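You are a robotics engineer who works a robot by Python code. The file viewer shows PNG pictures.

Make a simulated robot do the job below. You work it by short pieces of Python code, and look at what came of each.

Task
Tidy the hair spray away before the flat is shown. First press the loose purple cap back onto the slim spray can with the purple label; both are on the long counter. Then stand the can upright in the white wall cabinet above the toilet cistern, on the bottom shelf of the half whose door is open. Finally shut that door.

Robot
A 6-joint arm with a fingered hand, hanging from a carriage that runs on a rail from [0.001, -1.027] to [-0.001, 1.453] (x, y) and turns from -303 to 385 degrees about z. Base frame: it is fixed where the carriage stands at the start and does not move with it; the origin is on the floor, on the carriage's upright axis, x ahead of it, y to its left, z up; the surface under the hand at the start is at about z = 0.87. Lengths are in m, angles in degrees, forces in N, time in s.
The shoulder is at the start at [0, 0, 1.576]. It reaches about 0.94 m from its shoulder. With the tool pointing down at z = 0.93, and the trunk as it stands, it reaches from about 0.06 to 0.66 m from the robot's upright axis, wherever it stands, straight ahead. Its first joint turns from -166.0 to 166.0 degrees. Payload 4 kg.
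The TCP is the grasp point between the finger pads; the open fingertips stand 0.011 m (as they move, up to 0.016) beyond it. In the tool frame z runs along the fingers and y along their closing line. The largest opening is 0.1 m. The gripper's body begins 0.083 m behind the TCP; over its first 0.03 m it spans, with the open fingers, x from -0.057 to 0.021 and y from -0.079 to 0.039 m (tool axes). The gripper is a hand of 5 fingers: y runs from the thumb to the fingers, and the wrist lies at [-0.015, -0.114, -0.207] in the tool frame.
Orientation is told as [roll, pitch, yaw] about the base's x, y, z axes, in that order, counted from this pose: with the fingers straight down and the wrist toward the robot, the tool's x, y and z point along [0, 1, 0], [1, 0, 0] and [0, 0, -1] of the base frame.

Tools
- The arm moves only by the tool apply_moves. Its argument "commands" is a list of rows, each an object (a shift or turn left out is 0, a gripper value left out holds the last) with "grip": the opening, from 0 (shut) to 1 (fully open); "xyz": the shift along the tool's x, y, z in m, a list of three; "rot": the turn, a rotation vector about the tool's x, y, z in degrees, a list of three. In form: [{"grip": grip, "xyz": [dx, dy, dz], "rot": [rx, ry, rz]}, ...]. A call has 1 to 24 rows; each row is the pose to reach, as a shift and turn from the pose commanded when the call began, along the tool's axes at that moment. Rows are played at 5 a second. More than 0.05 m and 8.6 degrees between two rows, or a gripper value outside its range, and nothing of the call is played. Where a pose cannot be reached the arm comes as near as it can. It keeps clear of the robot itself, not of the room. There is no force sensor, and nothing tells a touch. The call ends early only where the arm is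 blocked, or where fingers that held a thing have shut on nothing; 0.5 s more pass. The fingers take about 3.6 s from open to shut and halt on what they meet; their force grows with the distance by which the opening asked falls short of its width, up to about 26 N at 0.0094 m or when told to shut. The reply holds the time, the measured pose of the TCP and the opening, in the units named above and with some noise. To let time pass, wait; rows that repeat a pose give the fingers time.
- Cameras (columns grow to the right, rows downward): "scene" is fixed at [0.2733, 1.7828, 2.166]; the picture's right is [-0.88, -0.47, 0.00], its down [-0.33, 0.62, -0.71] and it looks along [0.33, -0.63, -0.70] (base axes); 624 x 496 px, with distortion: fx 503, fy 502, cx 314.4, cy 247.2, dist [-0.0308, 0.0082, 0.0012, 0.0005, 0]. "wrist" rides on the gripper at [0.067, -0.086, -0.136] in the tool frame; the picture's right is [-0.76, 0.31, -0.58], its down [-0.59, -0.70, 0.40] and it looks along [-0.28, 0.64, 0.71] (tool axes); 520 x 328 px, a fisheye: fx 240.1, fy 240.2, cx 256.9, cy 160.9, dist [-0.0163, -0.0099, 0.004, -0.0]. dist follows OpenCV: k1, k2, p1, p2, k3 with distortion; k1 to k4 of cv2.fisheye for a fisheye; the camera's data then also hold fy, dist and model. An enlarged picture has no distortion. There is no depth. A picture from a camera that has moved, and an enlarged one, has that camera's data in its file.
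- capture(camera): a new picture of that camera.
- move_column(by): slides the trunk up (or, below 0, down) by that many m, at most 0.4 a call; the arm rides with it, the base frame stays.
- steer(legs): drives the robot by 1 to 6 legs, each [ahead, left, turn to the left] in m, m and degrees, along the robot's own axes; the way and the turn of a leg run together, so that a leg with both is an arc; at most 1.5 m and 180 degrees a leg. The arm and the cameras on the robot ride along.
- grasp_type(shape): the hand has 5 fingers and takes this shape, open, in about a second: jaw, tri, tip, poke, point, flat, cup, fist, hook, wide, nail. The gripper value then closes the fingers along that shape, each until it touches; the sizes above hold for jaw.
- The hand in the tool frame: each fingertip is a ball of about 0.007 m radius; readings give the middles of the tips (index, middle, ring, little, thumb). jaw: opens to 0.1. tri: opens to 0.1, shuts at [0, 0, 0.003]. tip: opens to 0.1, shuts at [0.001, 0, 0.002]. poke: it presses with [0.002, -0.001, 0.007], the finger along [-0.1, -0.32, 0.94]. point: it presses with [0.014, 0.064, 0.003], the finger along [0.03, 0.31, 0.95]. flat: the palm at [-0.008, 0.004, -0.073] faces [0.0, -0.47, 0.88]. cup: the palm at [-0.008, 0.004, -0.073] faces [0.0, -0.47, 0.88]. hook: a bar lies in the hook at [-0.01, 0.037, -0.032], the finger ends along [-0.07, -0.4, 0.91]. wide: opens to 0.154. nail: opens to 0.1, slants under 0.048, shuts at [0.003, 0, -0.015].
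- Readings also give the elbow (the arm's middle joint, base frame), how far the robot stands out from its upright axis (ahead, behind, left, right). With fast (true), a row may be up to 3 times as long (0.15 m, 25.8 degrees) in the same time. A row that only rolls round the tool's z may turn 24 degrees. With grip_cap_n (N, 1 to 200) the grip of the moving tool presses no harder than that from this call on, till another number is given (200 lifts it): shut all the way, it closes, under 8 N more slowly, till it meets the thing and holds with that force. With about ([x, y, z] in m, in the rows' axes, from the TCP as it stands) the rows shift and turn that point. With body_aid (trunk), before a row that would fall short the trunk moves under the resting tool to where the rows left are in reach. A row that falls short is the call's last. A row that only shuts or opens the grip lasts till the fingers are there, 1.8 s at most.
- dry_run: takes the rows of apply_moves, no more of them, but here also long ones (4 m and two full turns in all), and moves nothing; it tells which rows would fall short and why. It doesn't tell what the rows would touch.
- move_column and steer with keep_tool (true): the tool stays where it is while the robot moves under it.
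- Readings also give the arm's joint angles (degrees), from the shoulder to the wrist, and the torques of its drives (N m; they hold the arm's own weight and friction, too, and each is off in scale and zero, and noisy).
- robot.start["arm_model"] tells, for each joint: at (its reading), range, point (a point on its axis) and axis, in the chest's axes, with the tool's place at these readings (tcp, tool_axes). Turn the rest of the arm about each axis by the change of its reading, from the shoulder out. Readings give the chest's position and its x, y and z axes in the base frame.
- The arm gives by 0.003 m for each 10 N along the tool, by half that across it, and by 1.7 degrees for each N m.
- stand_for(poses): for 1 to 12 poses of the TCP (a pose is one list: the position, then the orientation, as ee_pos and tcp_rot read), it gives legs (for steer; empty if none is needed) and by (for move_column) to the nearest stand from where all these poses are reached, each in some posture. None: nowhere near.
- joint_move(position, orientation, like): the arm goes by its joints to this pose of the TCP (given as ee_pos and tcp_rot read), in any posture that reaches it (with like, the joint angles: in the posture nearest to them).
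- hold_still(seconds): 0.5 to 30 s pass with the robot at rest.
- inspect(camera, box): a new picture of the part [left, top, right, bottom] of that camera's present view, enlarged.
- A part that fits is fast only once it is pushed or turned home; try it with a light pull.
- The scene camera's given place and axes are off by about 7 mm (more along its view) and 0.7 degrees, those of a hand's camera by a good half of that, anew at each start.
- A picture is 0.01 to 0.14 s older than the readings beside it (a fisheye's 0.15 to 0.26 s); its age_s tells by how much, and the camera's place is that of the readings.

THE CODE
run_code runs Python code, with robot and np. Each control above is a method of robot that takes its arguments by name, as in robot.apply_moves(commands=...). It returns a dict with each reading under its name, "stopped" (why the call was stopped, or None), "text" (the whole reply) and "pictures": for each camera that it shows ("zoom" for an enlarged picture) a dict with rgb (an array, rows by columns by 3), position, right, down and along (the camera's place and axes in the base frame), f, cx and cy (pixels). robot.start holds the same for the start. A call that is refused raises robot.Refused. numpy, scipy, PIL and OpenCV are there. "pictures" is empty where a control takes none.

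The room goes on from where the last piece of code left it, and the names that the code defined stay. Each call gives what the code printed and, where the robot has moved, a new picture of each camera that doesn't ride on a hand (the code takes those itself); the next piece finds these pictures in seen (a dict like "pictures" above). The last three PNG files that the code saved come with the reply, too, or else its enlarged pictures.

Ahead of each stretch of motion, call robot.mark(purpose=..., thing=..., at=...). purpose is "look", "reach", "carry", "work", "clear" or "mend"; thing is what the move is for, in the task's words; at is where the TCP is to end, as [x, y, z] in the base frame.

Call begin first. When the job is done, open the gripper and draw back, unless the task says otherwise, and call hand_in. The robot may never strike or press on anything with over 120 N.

Request:
begin()

```text
The code runs in /workdir/runs/start0.
t: 0.0
ee_pos: [0.4004, -0.5047, 1.1602]
tcp_rot: [-0.1, 0.0, 0.0]
gripper_width: 0.1001
shape: jaw
fingertips: [[0.0067, 0.0545, -0.0002], [-0.0112, 0.0574, 0.0039], [-0.0281, 0.0571, 0.0], [-0.0428, 0.0531, -0.0208], [0.0001, -0.0579, 0.0029]]
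joint angles: [68.5, 52.4, 0.0, 42.9, -75.3, -54.7, 8.5]
joint torques: [0.2, 15.83, 1.09, 12.15, 0.2, 0.53, 0.15]
elbow: [0.1151, -0.2972, 1.3796]
trunk travel left (down, up): [-0.528, 0.072]
robot x, y, heading: [0.0001, -0.0011, -0.2]
stands out: [0.472, 0.094, 0.097, 0.574]
chest position: [0.0009, 0.0003, 1.5764]
chest axes: [[1.0, 0.0, 0.0], [0.0, 1.0, 0.0], [0.0, 0.0, 1.0]]
at 0 s; pictures: scene
```

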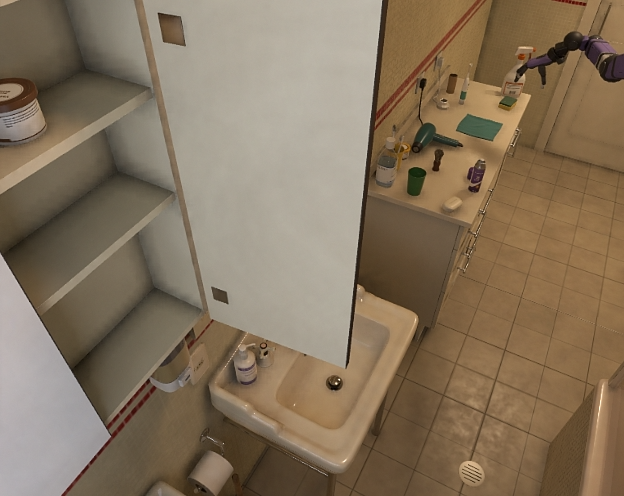

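```python
import json
from PIL import Image
s=robot.start
for k,v in s.items():
    if k not in('pictures','text'): print(k,v)
print({k:v for k,v in s['pictures']['scene'].items() if k!='rgb'})
def save(p,name,scale=1):
    im=Image.fromarray(p['rgb'])
    if scale!=1: im=im.resize((int(im.width*scale),int(im.height*scale)),Image.LANCZOS)
    im.save(name)
r=robot.inspect(camera='scene',box=[420,130,520,220]); z1=r['pictures']['zoom']; save(z1,'z1.png')
print({k:v for k,v in z1.items() if k!='rgb'}, z1['rgb'].shape)
r=robot.inspect(camera='scene',box=[360,20,624,240]); z2=r['pictures']['zoom']; save(z2,'z2.png')
r=robot.capture(camera='wrist'); w0=r['pictures']['wrist']; save(w0,'w0.png',2)
print({k:v for k,v in w0.items() if k!='rgb'})
```

```text
stopped None
t 0.0
ee_pos [0.4004, -0.5047, 1.1602]
tcp_rot [-0.1, 0.0, 0.0]
gripper_width 0.1001
shape jaw
fingertips [[0.0067, 0.0545, -0.0002], [-0.0112, 0.0574, 0.0039], [-0.0281, 0.0571, 0.0], [-0.0428, 0.0531, -0.0208], [0.0001, -0.0579, 0.0029]]
joint angles [68.5, 52.4, 0.0, 42.9, -75.3, -54.7, 8.5]
joint torques [0.2, 15.83, 1.09, 12.15, 0.2, 0.53, 0.15]
elbow [0.1151, -0.2972, 1.3796]
trunk travel left (down, up) [-0.528, 0.072]
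robot x, y, heading [0.0001, -0.0011, -0.2]
stands out [0.472, 0.094, 0.097, 0.574]
chest position [0.0009, 0.0003, 1.5764]
chest axes [[1.0, 0.0, 0.0], [0.0, 1.0, 0.0], [0.0, 0.0, 1.0]]
arm_model {'at': [68.45, 52.41, 0.0, 42.89, -75.33, -54.67, 8.51], 'range': [[-164.0, 164.0], [-66.0, 124.0], [0.0, 0.0], [2.0, 147.0], [-84.0, 84.0], [-115.0, 115.0], [-172.0, 172.0]], 'point': [[0.0, 0.0, 0.1028], [0.0, 0.0, 0.0], [0.0324, -0.0821, -0.0679], [0.1164, -0.2948, -0.1967], [0.209, -0.5293, -0.211], [0.2865, -0.5199, -0.2092], [0.3286, -0.5199, -0.2651]], 'axis': [[0.0, 0.0, -1.0], [-0.9301, -0.3673, 0.0], [0.0, 0.0, 0.0], [-0.9301, -0.3673, 0.0], [0.0339, -0.0859, -0.9957], [0.1181, -0.989, 0.0893], [0.6016, -0.0003, -0.7988]], 'slides': [False, False, False, False, False, False, False], 'tcp': [0.4007, -0.505, -0.4161], 'tool_axes': [[0.0001, 1.0, -0.0003], [1.0, -0.0001, -0.0003], [-0.0003, -0.0003, -1.0]]}
{'position': array([0.2733, 1.7828, 2.166 ]), 'right': array([-0.884 , -0.4675,  0.    ]), 'down': array([-0.3274,  0.6191, -0.7139]), 'along': array([ 0.3337, -0.6311, -0.7003]), 'f': 503.0, 'cx': 314.4, 'cy': 247.2, 'fy': 502.0, 'dist': array([-0.0308,  0.0082,  0.0012,  0.0005,  0.    ]), 'model': 'radial', 'age_s': 0.096}
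{'position': array([0.2733, 1.7828, 2.166 ]), 'right': array([-0.884 , -0.4675,  0.    ]), 'down': array([-0.3274,  0.6191, -0.7139]), 'along': array([ 0.3337, -0.6311, -0.7003]), 'f': 2744.8, 'cx': -541.1, 'cy': 645.8, 'age_s': 0.096} (497, 624, 3)
{'position': array([ 0.3154, -0.4388,  1.2953]), 'right': array([ 0.3081, -0.7566,  0.5767]), 'down': array([-0.7027, -0.5897, -0.3982]), 'along': array([ 0.6413, -0.2825, -0.7134]), 'f': 240.1, 'cx': 256.9, 'cy': 160.9, 'fy': 240.2, 'dist': array([-0.0163, -0.0099,  0.004 , -0.    ]), 'model': 'fisheye', 'age_s': 0.217}
at 0 s; pictures: z1.png, z2.png, w0.png
```

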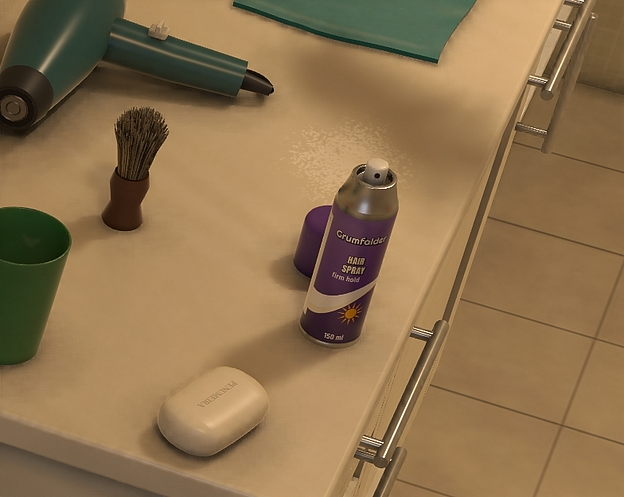

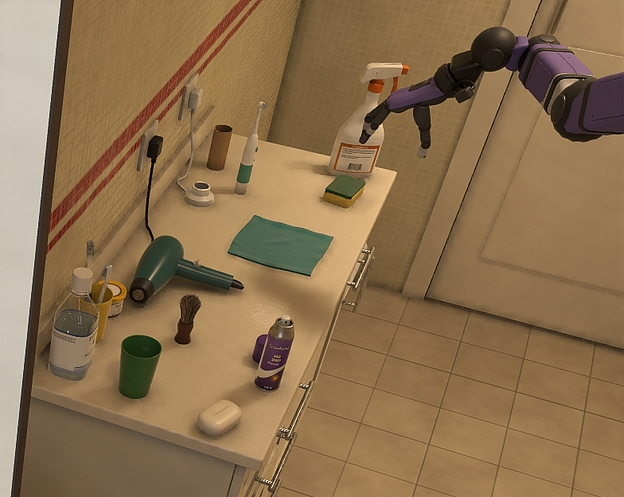

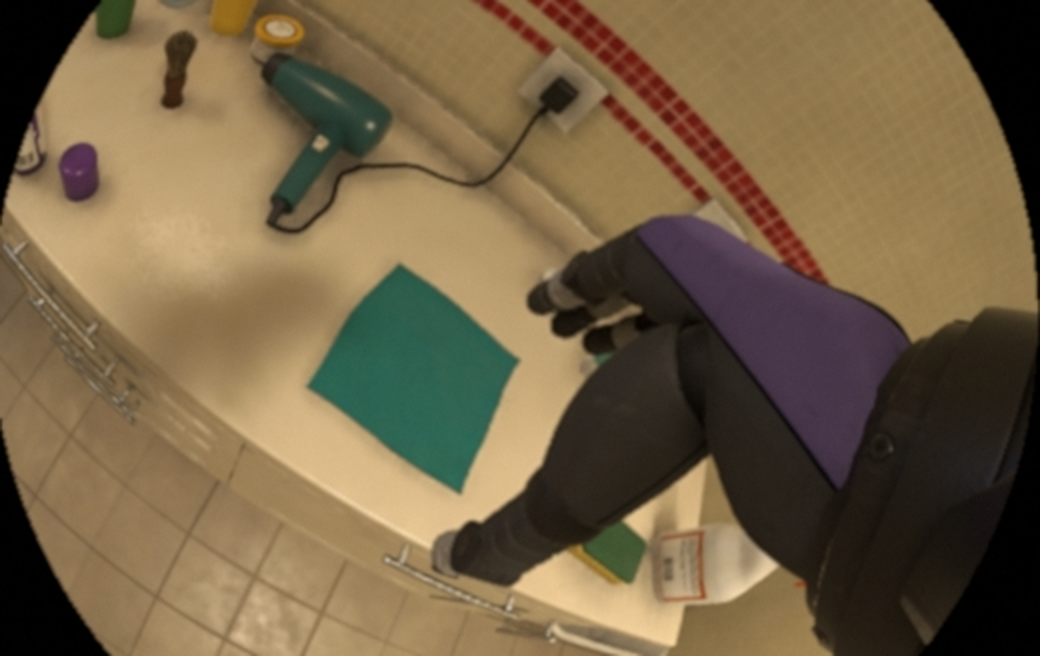

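```python
import cv2
from scipy.spatial.transform import Rotation as Rot
np.set_printoptions(precision=4,suppress=True)
def camR(p): return np.array([p['right'],p['down'],p['along']],float).T
def K_(p): return np.array([[p['f'],0,p['cx']],[0,p.get('fy',p['f']),p['cy']],[0,0,1.]])
def ray(p,u,v):
    K=K_(p); pt=np.array([[[u,v]]],float)
    m=p.get('model')
    if m=='fisheye': xy=cv2.fisheye.undistortPoints(pt,K,np.array(p['dist'],float))[0,0]
    elif m=='radial': xy=cv2.undistortPoints(pt,K,np.array(p['dist'],float))[0,0]
    else: xy=np.array([(u-K[0,2])/K[0,0],(v-K[1,2])/K[1,1]])
    d=camR(p)@np.array([xy[0],xy[1],1.]); return np.array(p['position'],float), d/np.linalg.norm(d)
def proj(p,P):
    P=np.atleast_2d(np.array(P,float)); c=(P-np.array(p['position']))@camR(p); K=K_(p); m=p.get('model')
    if m=='fisheye': uv=cv2.fisheye.projectPoints(c[:,None,:],np.zeros(3),np.zeros(3),K,np.array(p['dist'],float))[0][:,0]
    elif m=='radial': uv=cv2.projectPoints(c[:,None,:],np.zeros(3),np.zeros(3),K,np.array(p['dist'],float))[0][:,0]
    else: uv=c[:,:2]/c[:,2:]*[K[0,0],K[1,1]]+[K[0,2],K[1,2]]
    return uv
def onplane(p,u,v,ax,val):
    o,d=ray(p,u,v); return o+d*(val-o[ax])/d[ax]
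def tri(obs):
    A=np.zeros((3,3));b=np.zeros(3);rs=[]
    for p,u,v in obs:
        o,d=ray(p,u,v); M=np.eye(3)-np.outer(d,d);A+=M;b+=M@o;rs.append((o,M))
    X=np.linalg.solve(A,b); return X,[float(np.linalg.norm(M@(X-o))) for o,M in rs]
def zoom(cam,box,name=None):
    z=robot.inspect(camera=cam,box=[int(b) for b in box])['pictures']['zoom']
    if name: save(z,name)
    return z
sc=s['pictures']['scene']
print('can base',onplane(z1,331,325,2,.87),'cap base',onplane(z1,319,258,2,.87), onplane(w0,41,93,2,.87))
print('cloth',tri([(z2,334,237,),(w0,230.5,246)]),tri([(z2,311,276,),(w0,153.5,193)]),tri([(z2,228,251,),(w0,200,132)]),tri([(z2,255,215,),(w0,260,180)]))
z3=zoom('scene',[455,150,505,200],'z3.png')
z4=zoom('scene',[0,170,260,450],'z4.png')
z5=zoom('wrist',[0,40,90,120],'z5.png')
```

```text
can base [ 0.4647 -0.0072  0.87  ] cap base [ 0.4959 -0.0875  0.87  ] [ 0.4821 -0.1171  0.87  ]
cloth (array([ 0.4786, -0.6377,  0.8484]), [0.0022434303558850717, 0.0022434303558850287]) (array([ 0.484 , -0.4456,  0.8515]), [0.000986373628821585, 0.0009863736288214793]) (array([ 0.6698, -0.4526,  0.8569]), [0.0012537766771985594, 0.0012537766771985935]) (array([ 0.6618, -0.6387,  0.8565]), [0.0033931799116812297, 0.003393179911681699])
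at 0 s; pictures: z3.png, z4.png, z5.png
```

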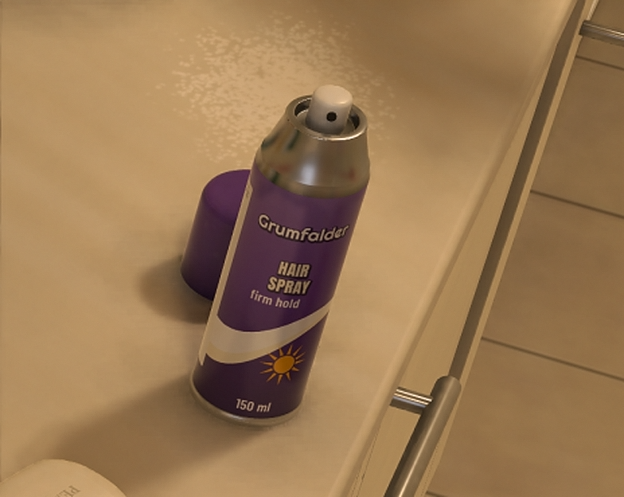

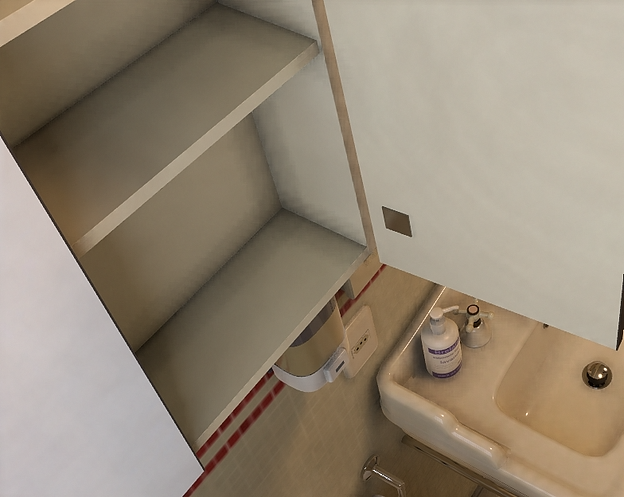

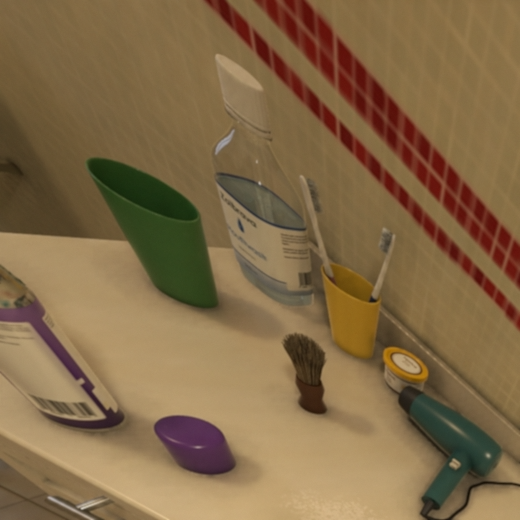

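```python
am=s['arm_model']
Q0=np.array(am['at']);AX=np.array(am['axis']);PT=np.array(am['point']);RG=np.array(am['range'])
T0=np.eye(4);T0[:3,:3]=np.array(am['tool_axes']).T;T0[:3,3]=am['tcp']
R0=np.array([[0,1,0],[1,0,0],[0,0,-1.]]).T
def rpy2R(rpy): return Rot.from_euler('xyz',rpy,degrees=True).as_matrix()@R0
def R2rpy(R): return Rot.from_matrix(R@R0.T).as_euler('xyz',degrees=True)
def fk(q,full=False):
    T=np.eye(4);pts=[]
    for i in range(7):
        pts.append(T[:3,:3]@PT[i]+T[:3,3])
        if i==2: continue
        R=Rot.from_rotvec(AX[i]/np.linalg.norm(AX[i])*np.radians(q[i]-Q0[i])).as_matrix()
        M=np.eye(4);M[:3,:3]=R;M[:3,3]=PT[i]-R@PT[i];T=T@M
    T=T@T0
    return (T,np.array(pts)) if full else T
T,p=fk([0,0,0,0,0,0,0],True);print(T,p)
z6=zoom('scene',[505,20,624,110],'z6.png')
z7=zoom('scene',[130,0,400,380],'z7.png')
z8=zoom('wrist',[180,100,380,320],'z8.png')
R=rpy2R(s['tcp_rot']);tips=np.array(s['fingertips'])@R.T+s['ee_pos']
print(proj(z6,tips));print(proj(z8,tips));print(proj(z6,PT+s['chest position']))
```

```text
[[ 0.      0.7986 -0.6018 -0.0333]
 [ 1.     -0.0001 -0.0001  0.0149]
 [-0.0002 -0.6018 -0.7986 -0.9329]
 [ 0.      0.      0.      1.    ]] [[ 0.      0.      0.1028]
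 [ 0.      0.      0.    ]
 [ 0.     -0.     -0.1114]
 [ 0.0375 -0.     -0.3711]
 [-0.0001 -0.     -0.6209]
 [-0.0001 -0.0001 -0.6989]
 [-0.0001 -0.     -0.7689]]
[[ 75.1763 315.285 ]
 [ 74.7101 310.7155]
 [ 80.4046 298.6701]
 [ 95.554  269.9031]
 [210.9278 343.854 ]]
[[216.4209 105.3143]
 [240.334  127.1392]
 [270.4988 144.706 ]
 [323.1232 152.8616]
 [125.1587 368.553 ]]
[[1022.9326  -50.9879]
 [ 923.4526  140.5849]
 [ 805.0283  193.5535]
 [ 592.0921  237.5223]
 [ 479.3845  115.9052]
 [ 373.4075   99.4079]
 [ 292.7153  159.7317]]
at 0 s; pictures: z6.png, z7.png, z8.png
```

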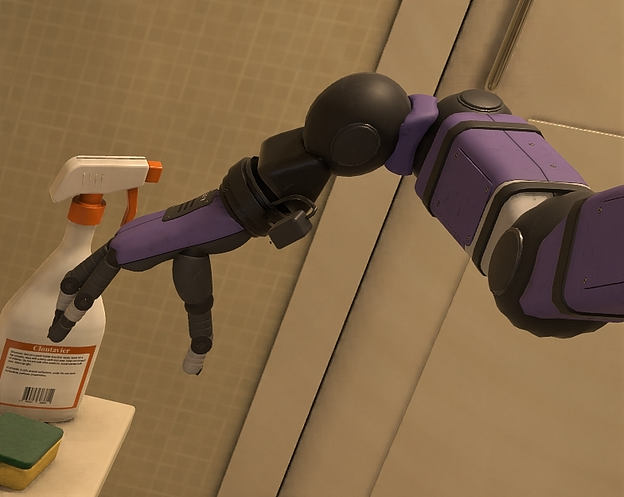

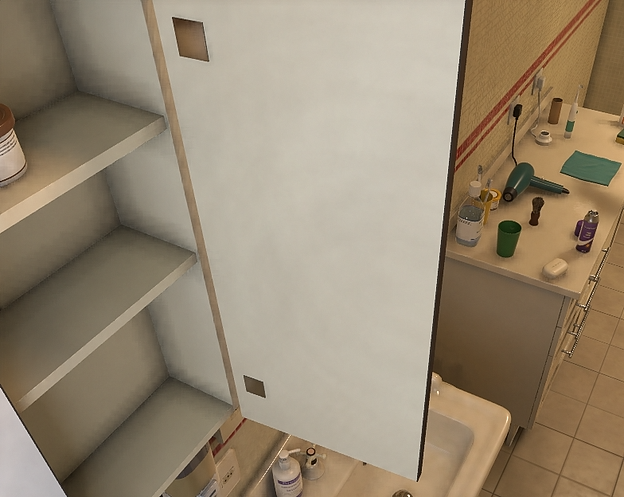

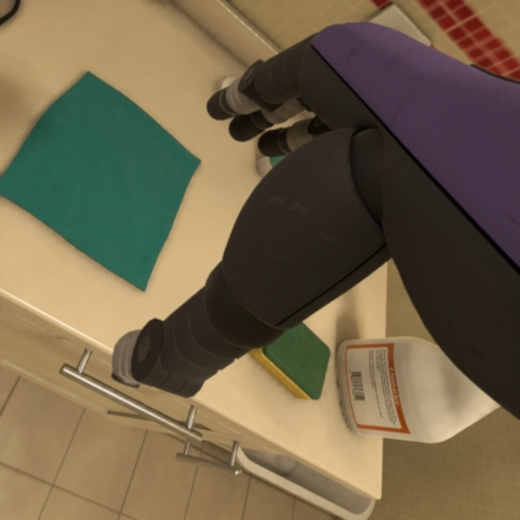

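```python
from scipy.optimize import least_squares
tiles=[]
for y in range(0,496,124):
    for x in range(0,624,156):
        tiles.append(zoom('scene',[x,y,x+156,y+124]))
lsd=cv2.createLineSegmentDetector()
def segs(p,minlen=60):
    g=cv2.cvtColor(p['rgb'],cv2.COLOR_RGB2GRAY); L=lsd.detect(g)[0]; out=[]
    if L is None: return out
    for x1,y1,x2,y2 in L.reshape(-1,4):
        l=np.hypot(x2-x1,y2-y1)
        if l<minlen: continue
        a=ray(p,x1,y1)[1];b=ray(p,x2,y2)[1];n=np.cross(a,b);out.append((n/np.linalg.norm(n),l,(a+b)/np.linalg.norm(a+b)))
    return out
def vanish(S,th0=1.5):
    N=np.array([a[0] for a in S]);W=np.array([a[1] for a in S]);M=np.array([a[2] for a in S])
    x=np.zeros(3)
    for th in (th0,0.7,0.35,0.25):
        Nn=Rot.from_rotvec(x).apply(N); e=np.abs(Nn)/np.sqrt(1-M**2); k=e.argmin(1); ok=e.min(1)<np.radians(th)
        f=lambda x:(Rot.from_rotvec(x).apply(N)/np.sqrt(1-M**2))[np.arange(len(N)),k][ok]*W[ok]
        r=least_squares(f,x,loss='soft_l1',f_scale=0.15);x=r.x
        print(th,np.degrees(x),np.bincount(k[ok]),np.std(r.fun))
    return x
S=[a for t in tiles for a in segs(t)]
xs=vanish(S)
save(z3,'z3.png')
```

```text
1.5 [-0.3632  0.6202  0.2025] [154 167  57] 0.4417433330212015
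0.7 [-0.3617  0.6209  0.2037] [148 157  60] 0.25726462764858904
0.35 [-0.3624  0.6203  0.2028] [141 146  56] 0.1736854995046674
0.25 [-0.3626  0.62    0.2035] [137 143  55] 0.15251131007458232
at 0 s; pictures: z3.png
```

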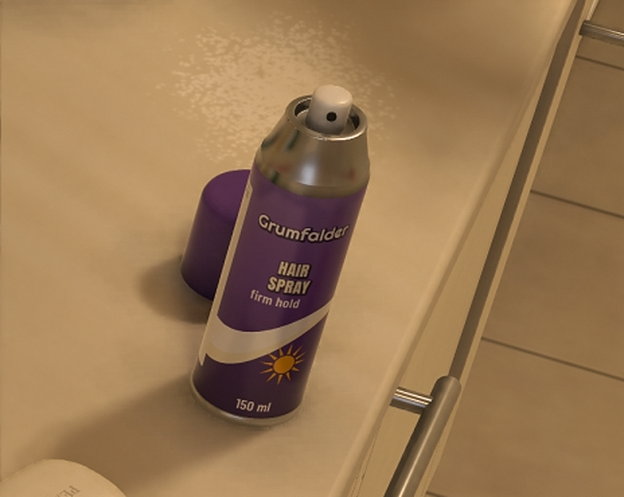

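```python
ds=np.zeros(3)
def fixs(p):
    q=dict(p);Rm=Rot.from_rotvec(xs).as_matrix()
    for k in('right','down','along'): q[k]=Rm@np.array(p[k])
    q['position']=np.array(p['position'])+ds
    return q
print(proj(fixs(z6),tips))
wt=[]
for y in (0,82,164,246):
    for x in range(0,520,87):
        try: wt.append(zoom('wrist',[x,y,min(x+87,520),y+82]))
        except Exception as e: print(x,y,e)
Sw=[a for t in wt for a in segs(t,45)]
xw=vanish(Sw)
print(np.array([t['position'] for t in wt]).std(0),np.array([t['along'] for t in wt]).std(0))
z9=zoom('scene',[508,55,558,95],'z9.png');print(proj(fixs(z9),tips))
z10=zoom('wrist',[250,125,320,195],'z10.png');print(proj(z10,tips))
z11=zoom('wrist',[195,240,265,310],'z11.png');print(proj(z11,tips))
```

```text
[[ 66.2661 330.9927]
 [ 65.8535 326.4305]
 [ 71.6518 314.4982]
 [ 87.0402 286.0237]
 [200.9297 361.2971]]
1.5 [-0.0235 -0.0718 -0.1486] [143 289  61] 0.5207404203592458
0.7 [-0.0265 -0.0633 -0.1532] [129 272  58] 0.4252112864639719
0.35 [-0.0115 -0.0659 -0.1492] [102 235  39] 0.32186509059058055
0.25 [-0.0085 -0.0774 -0.1474] [ 82 206  32] 0.2604912086429112
[0. 0. 0.] [0. 0. 0.]
[[122.809  314.5524]
 [121.8322 303.7534]
 [135.5573 275.5086]
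 [171.9828 208.1074]
 [441.5681 386.2852]]
[[ 135.7971  186.5758]
 [ 230.131   272.6718]
 [ 349.1271  341.9706]
 [ 556.7229  374.1434]
 [-224.2199 1225.0166]]
[[ 498.6651 -504.3052]
 [ 569.5182 -439.6395]
 [ 658.8946 -387.5901]
 [ 814.8172 -363.4255]
 [ 228.2609  275.6546]]
at 0 s; pictures: z9.png, z10.png, z11.png
```

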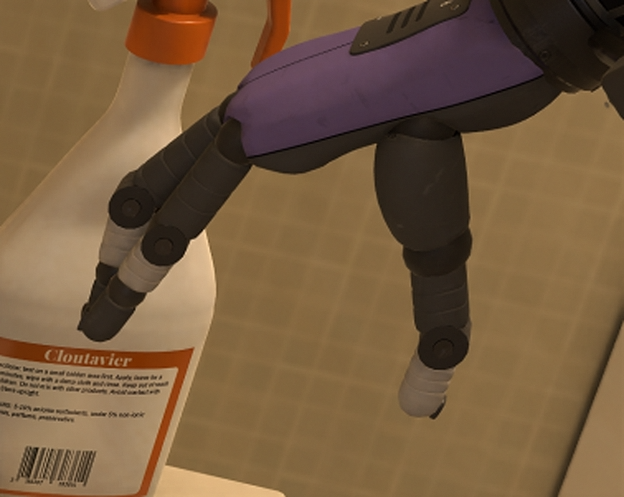

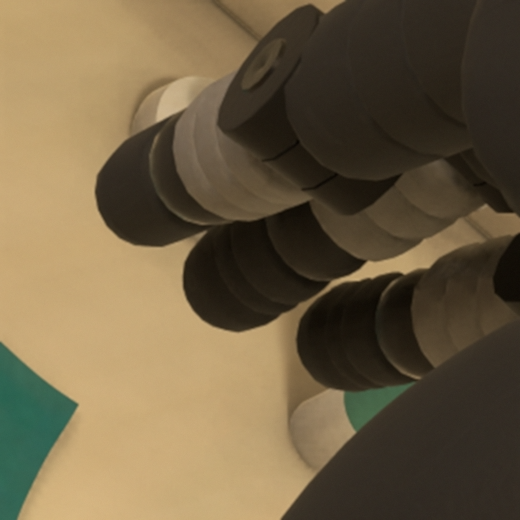

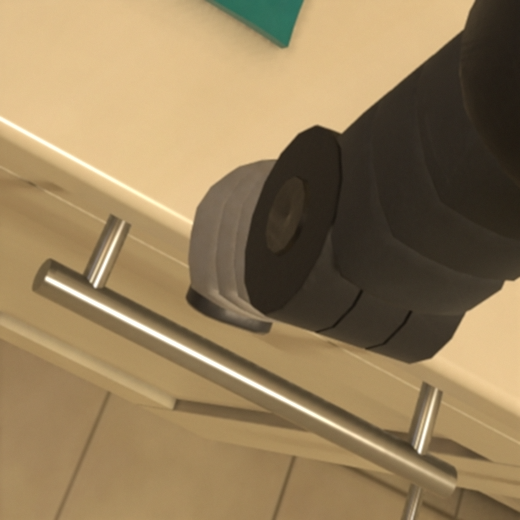

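```python
Rt0=rpy2R(s['tcp_rot'])
xw_cam=camR(w0).T@xw   # correction in camera axes
dw_cam=np.zeros(3)
def fixw(p):
    q=dict(p);Rc=camR(p);Rn=Rc@Rot.from_rotvec(xw_cam).as_matrix()
    q['right'],q['down'],q['along']=Rn.T
    q['position']=np.array(p['position'])+Rc@dw_cam
    return q
def res(x):
    global ds,dw_cam
    ds=x[:3];dw_cam=x[3:]
    r=[]
    for p,P,uv,w in [(fixs(z9),tips[0],(100,320),.001),(fixs(z9),tips[4],(421,396),.001),(fixw(z10),tips[0],(148,190),.0008),(fixw(z10),tips[1],(237,277),.0008),(fixw(z10),tips[2],(350,337),.0008),(fixw(z11),tips[4],(238,275),.0015)]:
        o,d=ray(p,*uv);r+=list(np.cross(P-o,d)/w)
    for a,b in [((334,237),(145,291)),((311,276),(-2,189)),((228,251),(87,71)),((255,215),(202,161))]:
        r.append(tri([(fixs(z2),*a),(fixw(z8),*b)])[1][0]/.001)
    return np.r_[r,x[:3]/.006,x[3:]/.003]
r=least_squares(res,np.zeros(6),x_scale=.001);res(r.x);print(r.x,r.fun)
for a,b in [((334,237),(145,291)),((311,276),(-2,189)),((228,251),(87,71)),((255,215),(202,161)),((397,172),(381,498))]:
    print(tri([(fixs(z2),*a),(fixw(z8),*b)]))
print('cap top',tri([(fixs(z3),249,203),(fixw(z5),188,431)]))
print('brush base',tri([(fixs(z1),121,216),(fixw(z5),312,406)]))
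print('can base',tri([(fixs(z3),244,388),(fixw(z5),83,414)]))
S_=fixs(sc)
for n,uv in dict(cornerL=(455,226),backL=(372,192)).items(): print(n,onplane(S_,*uv,2,.87))
print('socket',tri([(fixs(z2),156,120),(fixw(w0),278.5,22.5)]),tri([(fixs(z2),137,174),(fixw(w0),260,46)]))
```

```text
[-0.005  -0.0043  0.0029 -0.0018 -0.0001 -0.0043] [-1.0088 -0.7982  1.6151  0.1669 -0.1713  0.3989 -0.2961  0.0574 -0.3346
 -0.0843  0.6666 -0.464   0.5991  0.1324  0.5419  0.3099  1.3871 -0.6108
  1.0903  3.3555  0.7425  0.9428 -0.8261 -0.7125  0.486  -0.6086 -0.0275
 -1.4281]
(array([ 0.4651, -0.6261,  0.8766]), [0.0010903146722724074, 0.001090314672272455])
(array([ 0.474 , -0.4474,  0.8732]), [0.0033555242553968863, 0.003355524255396946])
(array([ 0.6546, -0.4488,  0.8769]), [0.0007425388955714106, 0.0007425388955715097])
(array([ 0.6468, -0.6317,  0.8784]), [0.0009428373545412875, 0.0009428373545414435])
(array([ 0.4011, -1.0173,  0.8734]), [0.0014641397454464107, 0.0014641397454467264])
cap top (array([ 0.482 , -0.1078,  0.91  ]), [0.0007594226706506906, 0.0007594226706508342])
brush base (array([ 0.64  , -0.0909,  0.872 ]), [0.0015926884431417443, 0.0015926884431415927])
can base (array([ 0.4537, -0.0302,  0.872 ]), [0.0009811613611479687, 0.0009811613611479433])
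cornerL [0.4547 0.2337 0.87  ]
backL [0.8224 0.1946 0.87  ]
socket (array([ 0.856 , -0.429 ,  1.1236]), [0.013588729823927042, 0.013588729823927259]) (array([ 0.8813, -0.4286,  1.0148]), [0.003337666233243132, 0.0033376662332429722])
at 0 s; pictures: none, as the robot has not moved
```

```python
from PIL import ImageDraw
def circ(c,r,n=60,Rm=np.eye(3)):
    a=np.linspace(0,2*np.pi,n);return np.array(c)+np.c_[r*np.cos(a),r*np.sin(a),0*a]@Rm.T
def overlay(p,curves,name,scale=2,col='lime'):
    im=Image.fromarray(p['rgb']);im=im.resize((int(im.width*scale),int(im.height*scale)),Image.LANCZOS);d=ImageDraw.Draw(im)
    for c in curves:
        uv=(proj(p,c)+.5)*scale-.5
        if len(uv)==1: d.ellipse([uv[0,0]-3,uv[0,1]-3,uv[0,0]+3,uv[0,1]+3],outline='red')
        else: d.line([tuple(a) for a in uv],fill=col,width=1)
    im.save(name)
can=np.array([.4537,-.0302,.872]);cap=np.array([.482,-.1078,.872]);ez=np.array([0,0,1.])
cv=[circ(can,.0225),circ(can+ez*.118,.0225),circ(can+ez*.138,.0165),circ(can+ez*.152,.008),circ(cap,.0225),circ(cap+ez*.04,.022)]
overlay(fixs(z3),cv,'a.png');overlay(fixw(z5),cv,'b.png')
Z4=fixs(z4);Z7=fixs(z7)
for xb in (.86,.88):
    B=onplane(Z4,283,207,0,xb);F=onplane(Z4,368,247,2,B[2]);print('bottom back',B,'front',F,'left front',onplane(Z4,196,442,2,B[2]))
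    B2=onplane(Z7,121,226,0,xb);print('shelf1',B2,onplane(Z7,195,253,2,B2[2]))
    B3=onplane(Z7,79,92,0,xb);print('shelf2',B3,onplane(Z7,163,117,2,B3[2]))
    zb=B[2]-.016
    print('door bottom',onplane(Z4,381,262,2,zb),onplane(Z4,616,350,2,zb),'shut door corner',onplane(Z4,203,470,2,zb))
```

```text
bottom back [0.86   1.3353 1.3955] front [0.7382 1.3356 1.3955] left front [0.7383 1.5958 1.3955]
shelf1 [0.86   1.3378 1.6828] [0.7442 1.3358 1.6828]
shelf2 [0.86   1.3365 1.8566] [0.7445 1.3361 1.8566]
door bottom [0.7223 1.3366 1.3795] [0.4425 1.3128 1.3795] shut door corner [0.7225 1.6091 1.3795]
bottom back [0.88   1.3203 1.3693] front [0.7541 1.3206 1.3693] left front [0.7541 1.5896 1.3693]
shelf1 [0.88   1.3229 1.6664] [0.7603 1.3209 1.6664]
shelf2 [0.88   1.3216 1.846 ] [0.7606 1.3212 1.846 ]
door bottom [0.7373 1.322  1.3533] [0.4483 1.2974 1.3533] shut door corner [0.7375 1.6035 1.3533]
at 0 s; pictures: a.png, b.png
```

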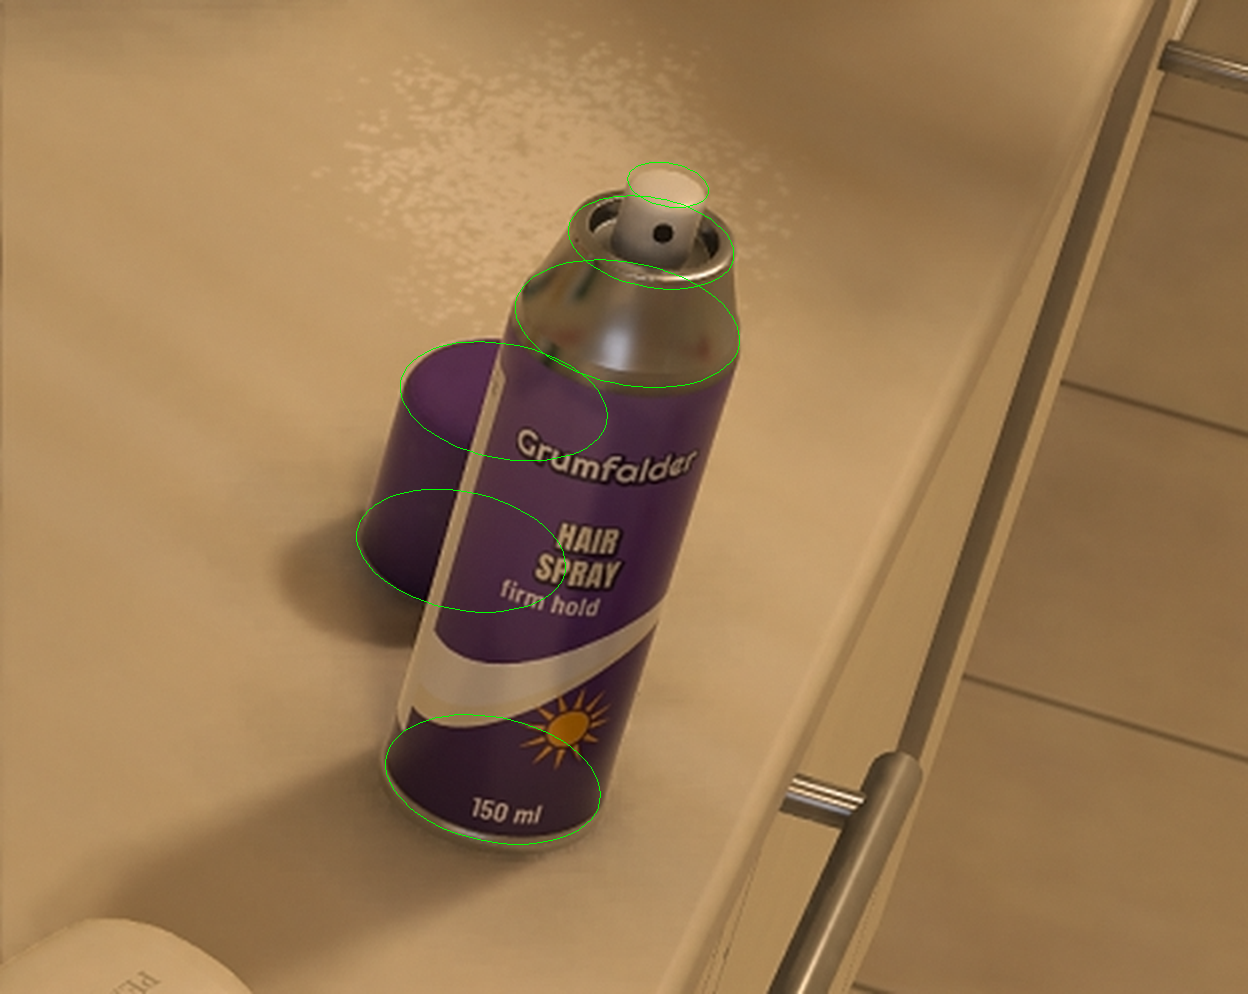

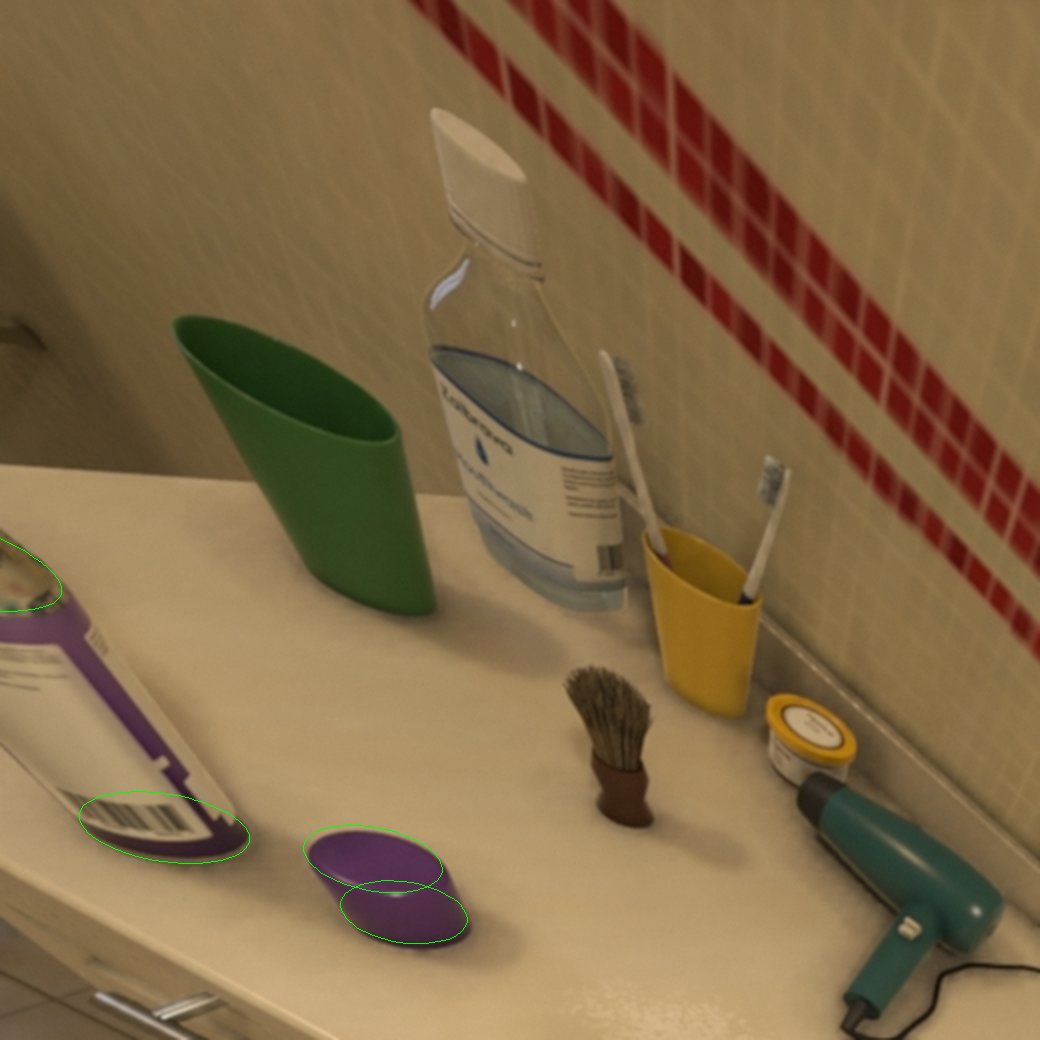

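```python
IDX=[0,1,3,4,5,6]
def ik(P,R,q0,chest=np.array([0,0,1.5764]),head=0.):
    Rh=Rot.from_euler('z',head,degrees=True).as_matrix()
    Pl=Rh.T@(np.array(P)-chest);Rl=Rh.T@R
    def f(x):
        q=np.zeros(7);q[IDX]=x;T=fk(q)
        return np.r_[(T[:3,3]-Pl)*1000,np.degrees(Rot.from_matrix(T[:3,:3].T@Rl).as_rotvec())*3]
    x0=np.clip(np.array(q0,float)[IDX],RG[IDX,0]+.1,RG[IDX,1]-.1)
    r=least_squares(f,x0,bounds=(RG[IDX,0],RG[IDX,1]),max_nfev=60)
    q=np.zeros(7);q[IDX]=r.x
    return q,np.linalg.norm(r.fun),fk(q,True)[1]@Rh.T+chest
def Rz(a): return Rot.from_euler('z',a,degrees=True).as_matrix()
def side(az,pitch=0):
    # tool z at azimuth az, pitched down; closing line level, index finger uppermost
    z=np.array([np.cos(np.radians(pitch)),0,-np.sin(np.radians(pitch))]);y=np.array([0,-1.,0]);x=np.cross(y,z)
    return Rz(az)@np.array([x,y,z]).T
np.set_printoptions(precision=3,suppress=True,linewidth=160)
for yaw in (-90,-70,-50,-30,0,20,40):
    for P in ([.482,-.108,.895],[.454,-.03,1.02]):
        q,e,p=ik(P,rpy2R([0,0,yaw]),[10,10,0,60,0,-30,0]);print('top',yaw,q.round(0),round(e,1),p[3])
for cz in (1.5764,1.45,1.3):
  for az in (-30,0,20,37,60):
    for pit in (0,20):
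        q,e,p=ik([.454,-.03,.96],side(az,pit),[10,-10,0,60,0,30,90],np.array([0,0,cz]));print('side',cz,az,pit,q.round(0),round(e,1),p[3],p[4])
for az in (0,20,37):
    for pit in (0,20):
      for x in (.6,.81):
        q,e,p=ik([x,1.46,1.45],side(az,pit),[10,10,0,60,0,0,90],np.array([0,1.45,1.5764]));print('cab',x,az,pit,q.round(0),round(e,1),p[3],p[4])
```

```text
top -90 [ -9.  34.   0.  23.  59. -46.  51.] 0.0 [0.236 0.038 1.29 ]
top -90 [-18.  15.   0.  76.  84. -56.  19.] 58.3 [0.128 0.042 1.229]
top -70 [ -8.  20.   0.  49.  56. -45.  29.] 0.0 [0.161 0.022 1.241]
top -70 [-19.  12.   0.  84.  84. -54.   1.] 29.1 [0.107 0.038 1.221]
top -50 [ -3.  11.   0.  64.  41. -43.  16.] 0.0 [0.107 0.006 1.219]
top -50 [-19.  10.   0.  90.  83. -55. -17.] 0.0 [0.097 0.034 1.218]
top -30 [  6.   6.   0.  72.  19. -41.   7.] 0.0 [ 0.073 -0.007  1.211]
top -30 [-13.   1.   0. 100.  56. -60. -16.] 0.0 [0.046 0.011 1.206]
top 0 [ 22.   7.   0.  70. -17. -41.  -6.] 0.0 [ 0.074 -0.03   1.212]
top 0 [ 11.  -3.   0. 104. -15. -63.   4.] 0.0 [ 0.015 -0.003  1.204]
top 20 [ 30.  13.   0.  61. -38. -41. -16.] 0.0 [ 0.105 -0.06   1.223]
top 20 [ 24.   4.   0.  97. -56. -60.  15.] 0.0 [ 0.056 -0.024  1.208]
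top 40 [ 33.  23.   0.  44. -51. -42. -30.] 0.0 [ 0.152 -0.1    1.251]
top 40 [ 28.  13.   0.  86. -80. -55.  15.] 0.0 [ 0.106 -0.057  1.223]
side 1.5764 -30 0 [-39.  26.   0.  10.  83. -14. 145.] 56.5 [0.151 0.123 1.259] [0.24  0.196 1.034]
side 1.5764 -30 20 [-38.  30.   0.   7.  80. -22. 135.] 20.5 [0.174 0.134 1.275] [0.271 0.209 1.054]
side 1.5764 0 0 [-34.  14.   0.  18.  74.  15. 144.] 19.9 [0.106 0.072 1.226] [0.188 0.129 0.994]
side 1.5764 0 20 [-34.   2.   0.  54.  67.  -4. 110.] 0.0 [0.04  0.027 1.207] [0.194 0.13  1.034]
side 1.5764 20 0 [-17.   4.   0.  34.  48.  41. 126.] 0.0 [0.058 0.018 1.208] [0.173 0.053 0.987]
side 1.5764 20 20 [-12. -11.   0.  72.  30.  10.  92.] 0.0 [-0.033 -0.007  1.205] [0.162 0.035 1.05 ]
side 1.5764 37 0 [ 29.   3.   0.  36. -41.  43.  59.] 0.0 [ 0.05  -0.028  1.208] [ 0.163 -0.09   0.991]
side 1.5764 37 20 [ 21. -11.   0.  72. -19.  11.  68.] 0.0 [-0.032  0.012  1.205] [ 0.156 -0.059  1.052]
side 1.5764 60 0 [ 45.  17.   0.  18. -70.  17.  38.] 24.4 [ 0.101 -0.1    1.232] [ 0.18  -0.178  1.005]
side 1.5764 60 20 [ 43.   5.   0.  51. -60.   0.  47.] 0.0 [ 0.05  -0.046  1.21 ] [ 0.186 -0.173  1.039]
side 1.45 -30 0 [-35.   6.   0.  65.  84.  -3. 110.] 57.1 [0.06  0.042 1.084] [0.243 0.169 0.964]
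side 1.45 -30 20 [-34.   4.   0.  79.  84. -17.  90.] 53.3 [0.051 0.034 1.082] [0.252 0.17  1.012]
side 1.45 0 0 [-36.  -4.   0.  73.  74.   6. 110.] 0.0 [0.008 0.006 1.077] [0.187 0.133 0.953]
side 1.45 0 20 [-34.  -8.   0.  93.  72. -14.  82.] 0.0 [-0.01  -0.007  1.077] [0.193 0.132 1.019]
side 1.45 20 0 [-12. -17.   0.  88.  30.  17.  99.] 0.0 [-0.069 -0.015  1.084] [0.15  0.032 0.967]
side 1.45 20 20 [-12. -19.   0. 103.  30. -11.  81.] 0.0 [-0.085 -0.019  1.087] [0.154 0.033 1.024]
side 1.45 37 0 [ 25. -16.   0.  87. -26.  17.  82.] 0.0 [-0.059  0.027  1.083] [ 0.145 -0.066  0.967]
side 1.45 37 20 [ 21. -19.   0. 103. -19. -10.  76.] 0.0 [-0.081  0.03   1.087] [ 0.148 -0.056  1.024]
side 1.45 60 0 [ 46.   0.   0.  69. -70.   8.  70.] 0.0 [ 0.028 -0.028  1.079] [ 0.182 -0.185  0.955]
side 1.45 60 20 [ 43.  -5.   0.  90. -64. -14.  73.] 0.0 [ 0.004 -0.003  1.077] [ 0.182 -0.173  1.02 ]
side 1.3 -30 0 [-34.   1.   0.  99.  84.   2.  80.] 57.4 [0.034 0.023 0.929] [0.242 0.166 0.932]
side 1.3 -30 20 [-33.  -0.   0. 110.  84. -12.  63.] 72.0 [0.031 0.02  0.929] [0.239 0.155 0.977]
side 1.3 0 0 [-35. -10.   0. 111.  73.  -3.  79.] 0.0 [-0.02  -0.014  0.928] [0.185 0.132 0.94 ]
side 1.3 0 20 [-35.  -4.   0. 122.  83. -22.  48.] 0.0 [0.009 0.006 0.927] [0.203 0.143 1.013]
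side 1.3 20 0 [-12. -22.   0. 119.  29.  -6.  86.] 0.0 [-0.101 -0.021  0.941] [0.146 0.03  0.936]
side 1.3 20 20 [-15. -18.   0. 130.  40. -34.  63.] 0.0 [-0.076 -0.021  0.935] [0.161 0.043 0.994]
side 1.3 37 0 [ 24. -21.   0. 118. -24.  -7.  93.] 0.0 [-0.088  0.039  0.94 ] [ 0.143 -0.064  0.936]
side 1.3 37 20 [ 23. -18.   0. 130. -25. -35.  87.] 0.0 [-0.075  0.031  0.936] [ 0.152 -0.064  0.991]
side 1.3 60 0 [ 45.  -5.   0. 106. -69.  -4. 101.] 0.0 [ 0.003 -0.004  0.927] [ 0.18  -0.183  0.94 ]
side 1.3 60 20 [ 45.  -2.   0. 119. -76. -25. 105.] 0.0 [ 0.019 -0.019  0.928] [ 0.19  -0.187  1.008]
cab 0.6 0 0 [-28.  26.   0. 112.  73. -18.  45.] 0.0 [0.172 1.541 1.258] [0.344 1.633 1.418]
cab 0.81 0 0 [-18.  53.   0.  53.  56. -10.  76.] 0.0 [0.305 1.547 1.386] [0.544 1.623 1.422]
cab 0.6 0 20 [-27.  33.   0. 114.  84. -28.  21.] 19.2 [0.207 1.556 1.285] [0.357 1.632 1.474]
cab 0.81 0 20 [-18.  61.   0.  52.  65. -27.  56.] 0.0 [0.327 1.556 1.431] [0.559 1.632 1.494]
cab 0.6 20 0 [-16.  16.   0. 123.  44. -39.  58.] 0.0 [0.131 1.487 1.229] [0.316 1.539 1.393]
cab 0.81 20 0 [ -8.  42.   0.  75.  28. -24.  78.] 0.0 [0.273 1.489 1.325] [0.51  1.524 1.404]
cab 0.6 20 20 [-19.  32.   0. 124.  84. -53.   7.] 1.6 [0.218 1.526 1.283] [0.345 1.571 1.497]
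cab 0.81 20 20 [-10.  49.   0.  75.  40. -45.  56.] 0.0 [0.302 1.502 1.364] [0.526 1.54  1.473]
cab 0.6 37 0 [  5.  12.   0. 125.  -8. -47.  96.] 0.0 [0.115 1.439 1.222] [0.312 1.421 1.379]
cab 0.81 37 0 [  3.  40.   0.  77.  -3. -27.  91.] 0.0 [0.268 1.437 1.317] [0.507 1.426 1.399]
cab 0.6 37 20 [  7.  22.   0. 127. -18. -75.  94.] 0.0 [0.173 1.43  1.247] [0.332 1.412 1.443]
cab 0.81 37 20 [  2.  46.   0.  79.  -0. -51.  78.] 0.0 [0.294 1.44  1.346] [0.518 1.433 1.461]
at 0 s; pictures: none, as the robot has not moved
```

```python
from scipy.interpolate import PchipInterpolator, CubicSpline
from scipy.spatial.transform import Slerp
Pc=np.array([.4006,-.505,1.1602]);Rc=rpy2R([0,0,0]);Gc=1.0
LOG=[]
def brief(r):
    LOG.append({k:v for k,v in r.items() if k not in('pictures',)})
    for k in('stopped','t','ee_pos','tcp_rot','gripper_width','fingertips','joint angles','joint torques','robot x, y, heading','chest position','stands out'): print(k,r.get(k))
    print('cmd',Pc.round(4).tolist(),R2rpy(Rc).round(2).tolist())
def plan(wps,v=.04,w=7.,nmin=2,ease=True):
    # wps: (P,R,grip) through which a smooth path runs
    Ps=[Pc]+[np.array(a[0],float) for a in wps];Rs=[Rc]+[a[1] for a in wps];Gs=[Gc]+[a[2] for a in wps]
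    d=[max(np.linalg.norm(Ps[i+1]-Ps[i])/v,np.degrees(Rot.from_matrix(Rs[i].T@Rs[i+1]).magnitude())/w,1e-3) for i in range(len(wps))]
    t=np.r_[0,np.cumsum(d)];fp=PchipInterpolator(t,np.array(Ps));fr=Slerp(t,Rot.from_matrix(np.array(Rs)))
    n=max(nmin,int(np.ceil(t[-1])))
    while True:
        sp=np.ones(n)
        if ease and n>=5: sp[0]=sp[-1]=.35;sp[1]=sp[-2]=.75
        elif ease and n>=3: sp[0]=sp[-1]=.6
        u=np.clip(np.cumsum(sp)/sp.sum()*t[-1],0,t[-1])
        out=[(fp(a),fr(a).as_matrix(),float(np.interp(a,t,Gs))) for a in u]
        A=[(Pc,Rc,Gc)]+out
        if all(np.linalg.norm(A[i+1][0]-A[i][0])<=v*1.1 and np.degrees(Rot.from_matrix(A[i][1].T@A[i+1][1]).magnitude())<=w*1.1 for i in range(n)): return out
        n+=1
def rows(path): return [dict(grip=float(np.clip(g,0,1)),xyz=(Rc.T@(P-Pc)).tolist(),rot=np.degrees(Rot.from_matrix(Rc.T@R).as_rotvec()).tolist()) for P,R,g in path]
def play(path,**kw):
    global Pc,Rc,Gc,last
    r=robot.apply_moves(commands=rows(path),**kw);last=r
    Pc,Rc,Gc=np.array(path[-1][0],float),path[-1][1],path[-1][2]
    brief(r)
    if r['stopped']: print(r['text'])
    return r
Rg=rpy2R([0,0,20])
pre=np.array([.482,-.108,.955])+Rg[:,0]*.002
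path=plan([([.47,-.2,1.05],rpy2R([0,0,17]),.82),(pre,Rg,.78)])
print(len(path),robot.dry_run(commands=rows(path))['text'])
robot.mark(purpose='reach',thing='purple cap',at=[.482,-.107,.897])
r=robot.grasp_type(shape='tri');brief(r)
r=play(path);print(r['pictures'].keys())
r1=robot.capture(camera='wrist');w1=r1['pictures']['wrist'];print(r1.keys())
overlay(fixw(w1),cv,'a.png')
```

```text
14 would fall short: row 3, 4, 5, 6, 7, 8, 9, 10 (row 3: joint 4 at its end (1 is at the shoulder); short by 0.026 m and 1.0 degrees; another posture of the arm reaches the last pose; with body_aid the robot looks for a place from which the rows are in reach)
fingertips at the last pose, as now bent (base frame): [[0.531, -0.082, 0.954], [0.539, -0.097, 0.95], [0.544, -0.113, 0.954], [0.546, -0.128, 0.975], [0.427, -0.126, 0.951]]
stopped None
t 0.9
ee_pos [0.4004, -0.5047, 1.1603]
tcp_rot [-0.1, 0.0, 0.0]
gripper_width 0.0997
fingertips [[0.0084, 0.055, 0.0], [-0.0086, 0.0567, 0.005], [-0.0242, -0.0146, -0.035], [-0.0351, -0.0127, -0.0409], [0.0001, -0.0579, 0.0029]]
joint angles [68.5, 52.4, 0.0, 42.9, -75.3, -54.7, 8.5]
joint torques [0.29, 15.72, 1.0, 12.61, 0.22, 0.52, 0.14]
robot x, y, heading [0.0001, -0.0011, -0.2]
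chest position [0.0009, 0.0003, 1.5764]
stands out [0.472, 0.094, 0.097, 0.575]
cmd [0.4006, -0.505, 1.1602] [0.0, 0.0, 0.0]
stopped None
t 2.0
ee_pos [0.4186, -0.4429, 1.1494]
tcp_rot [-0.2, -0.1, 2.7]
gripper_width 0.0945
fingertips [[0.0089, 0.0526, 0.0013], [-0.0092, 0.0531, 0.0045], [-0.0245, -0.0169, -0.0422], [-0.0333, -0.0158, -0.0502], [-0.0006, -0.0507, 0.004]]
joint angles [64.6, 44.7, 0.0, 57.3, -83.4, -56.1, 19.8]
joint torques [0.16, 14.74, 1.03, 12.06, 0.53, 0.55, 0.06]
robot x, y, heading [0.0001, -0.0011, -0.2]
chest position [0.0009, 0.0003, 1.5765]
stands out [0.491, 0.094, 0.099, 0.542]
cmd [0.4813, -0.1061, 0.955] [0.0, 0.0, 20.0]
dict_keys([])
dict_keys(['stopped', 'text', 'taken', 'pictures'])
at 2 s; pictures: scene, a.png
```

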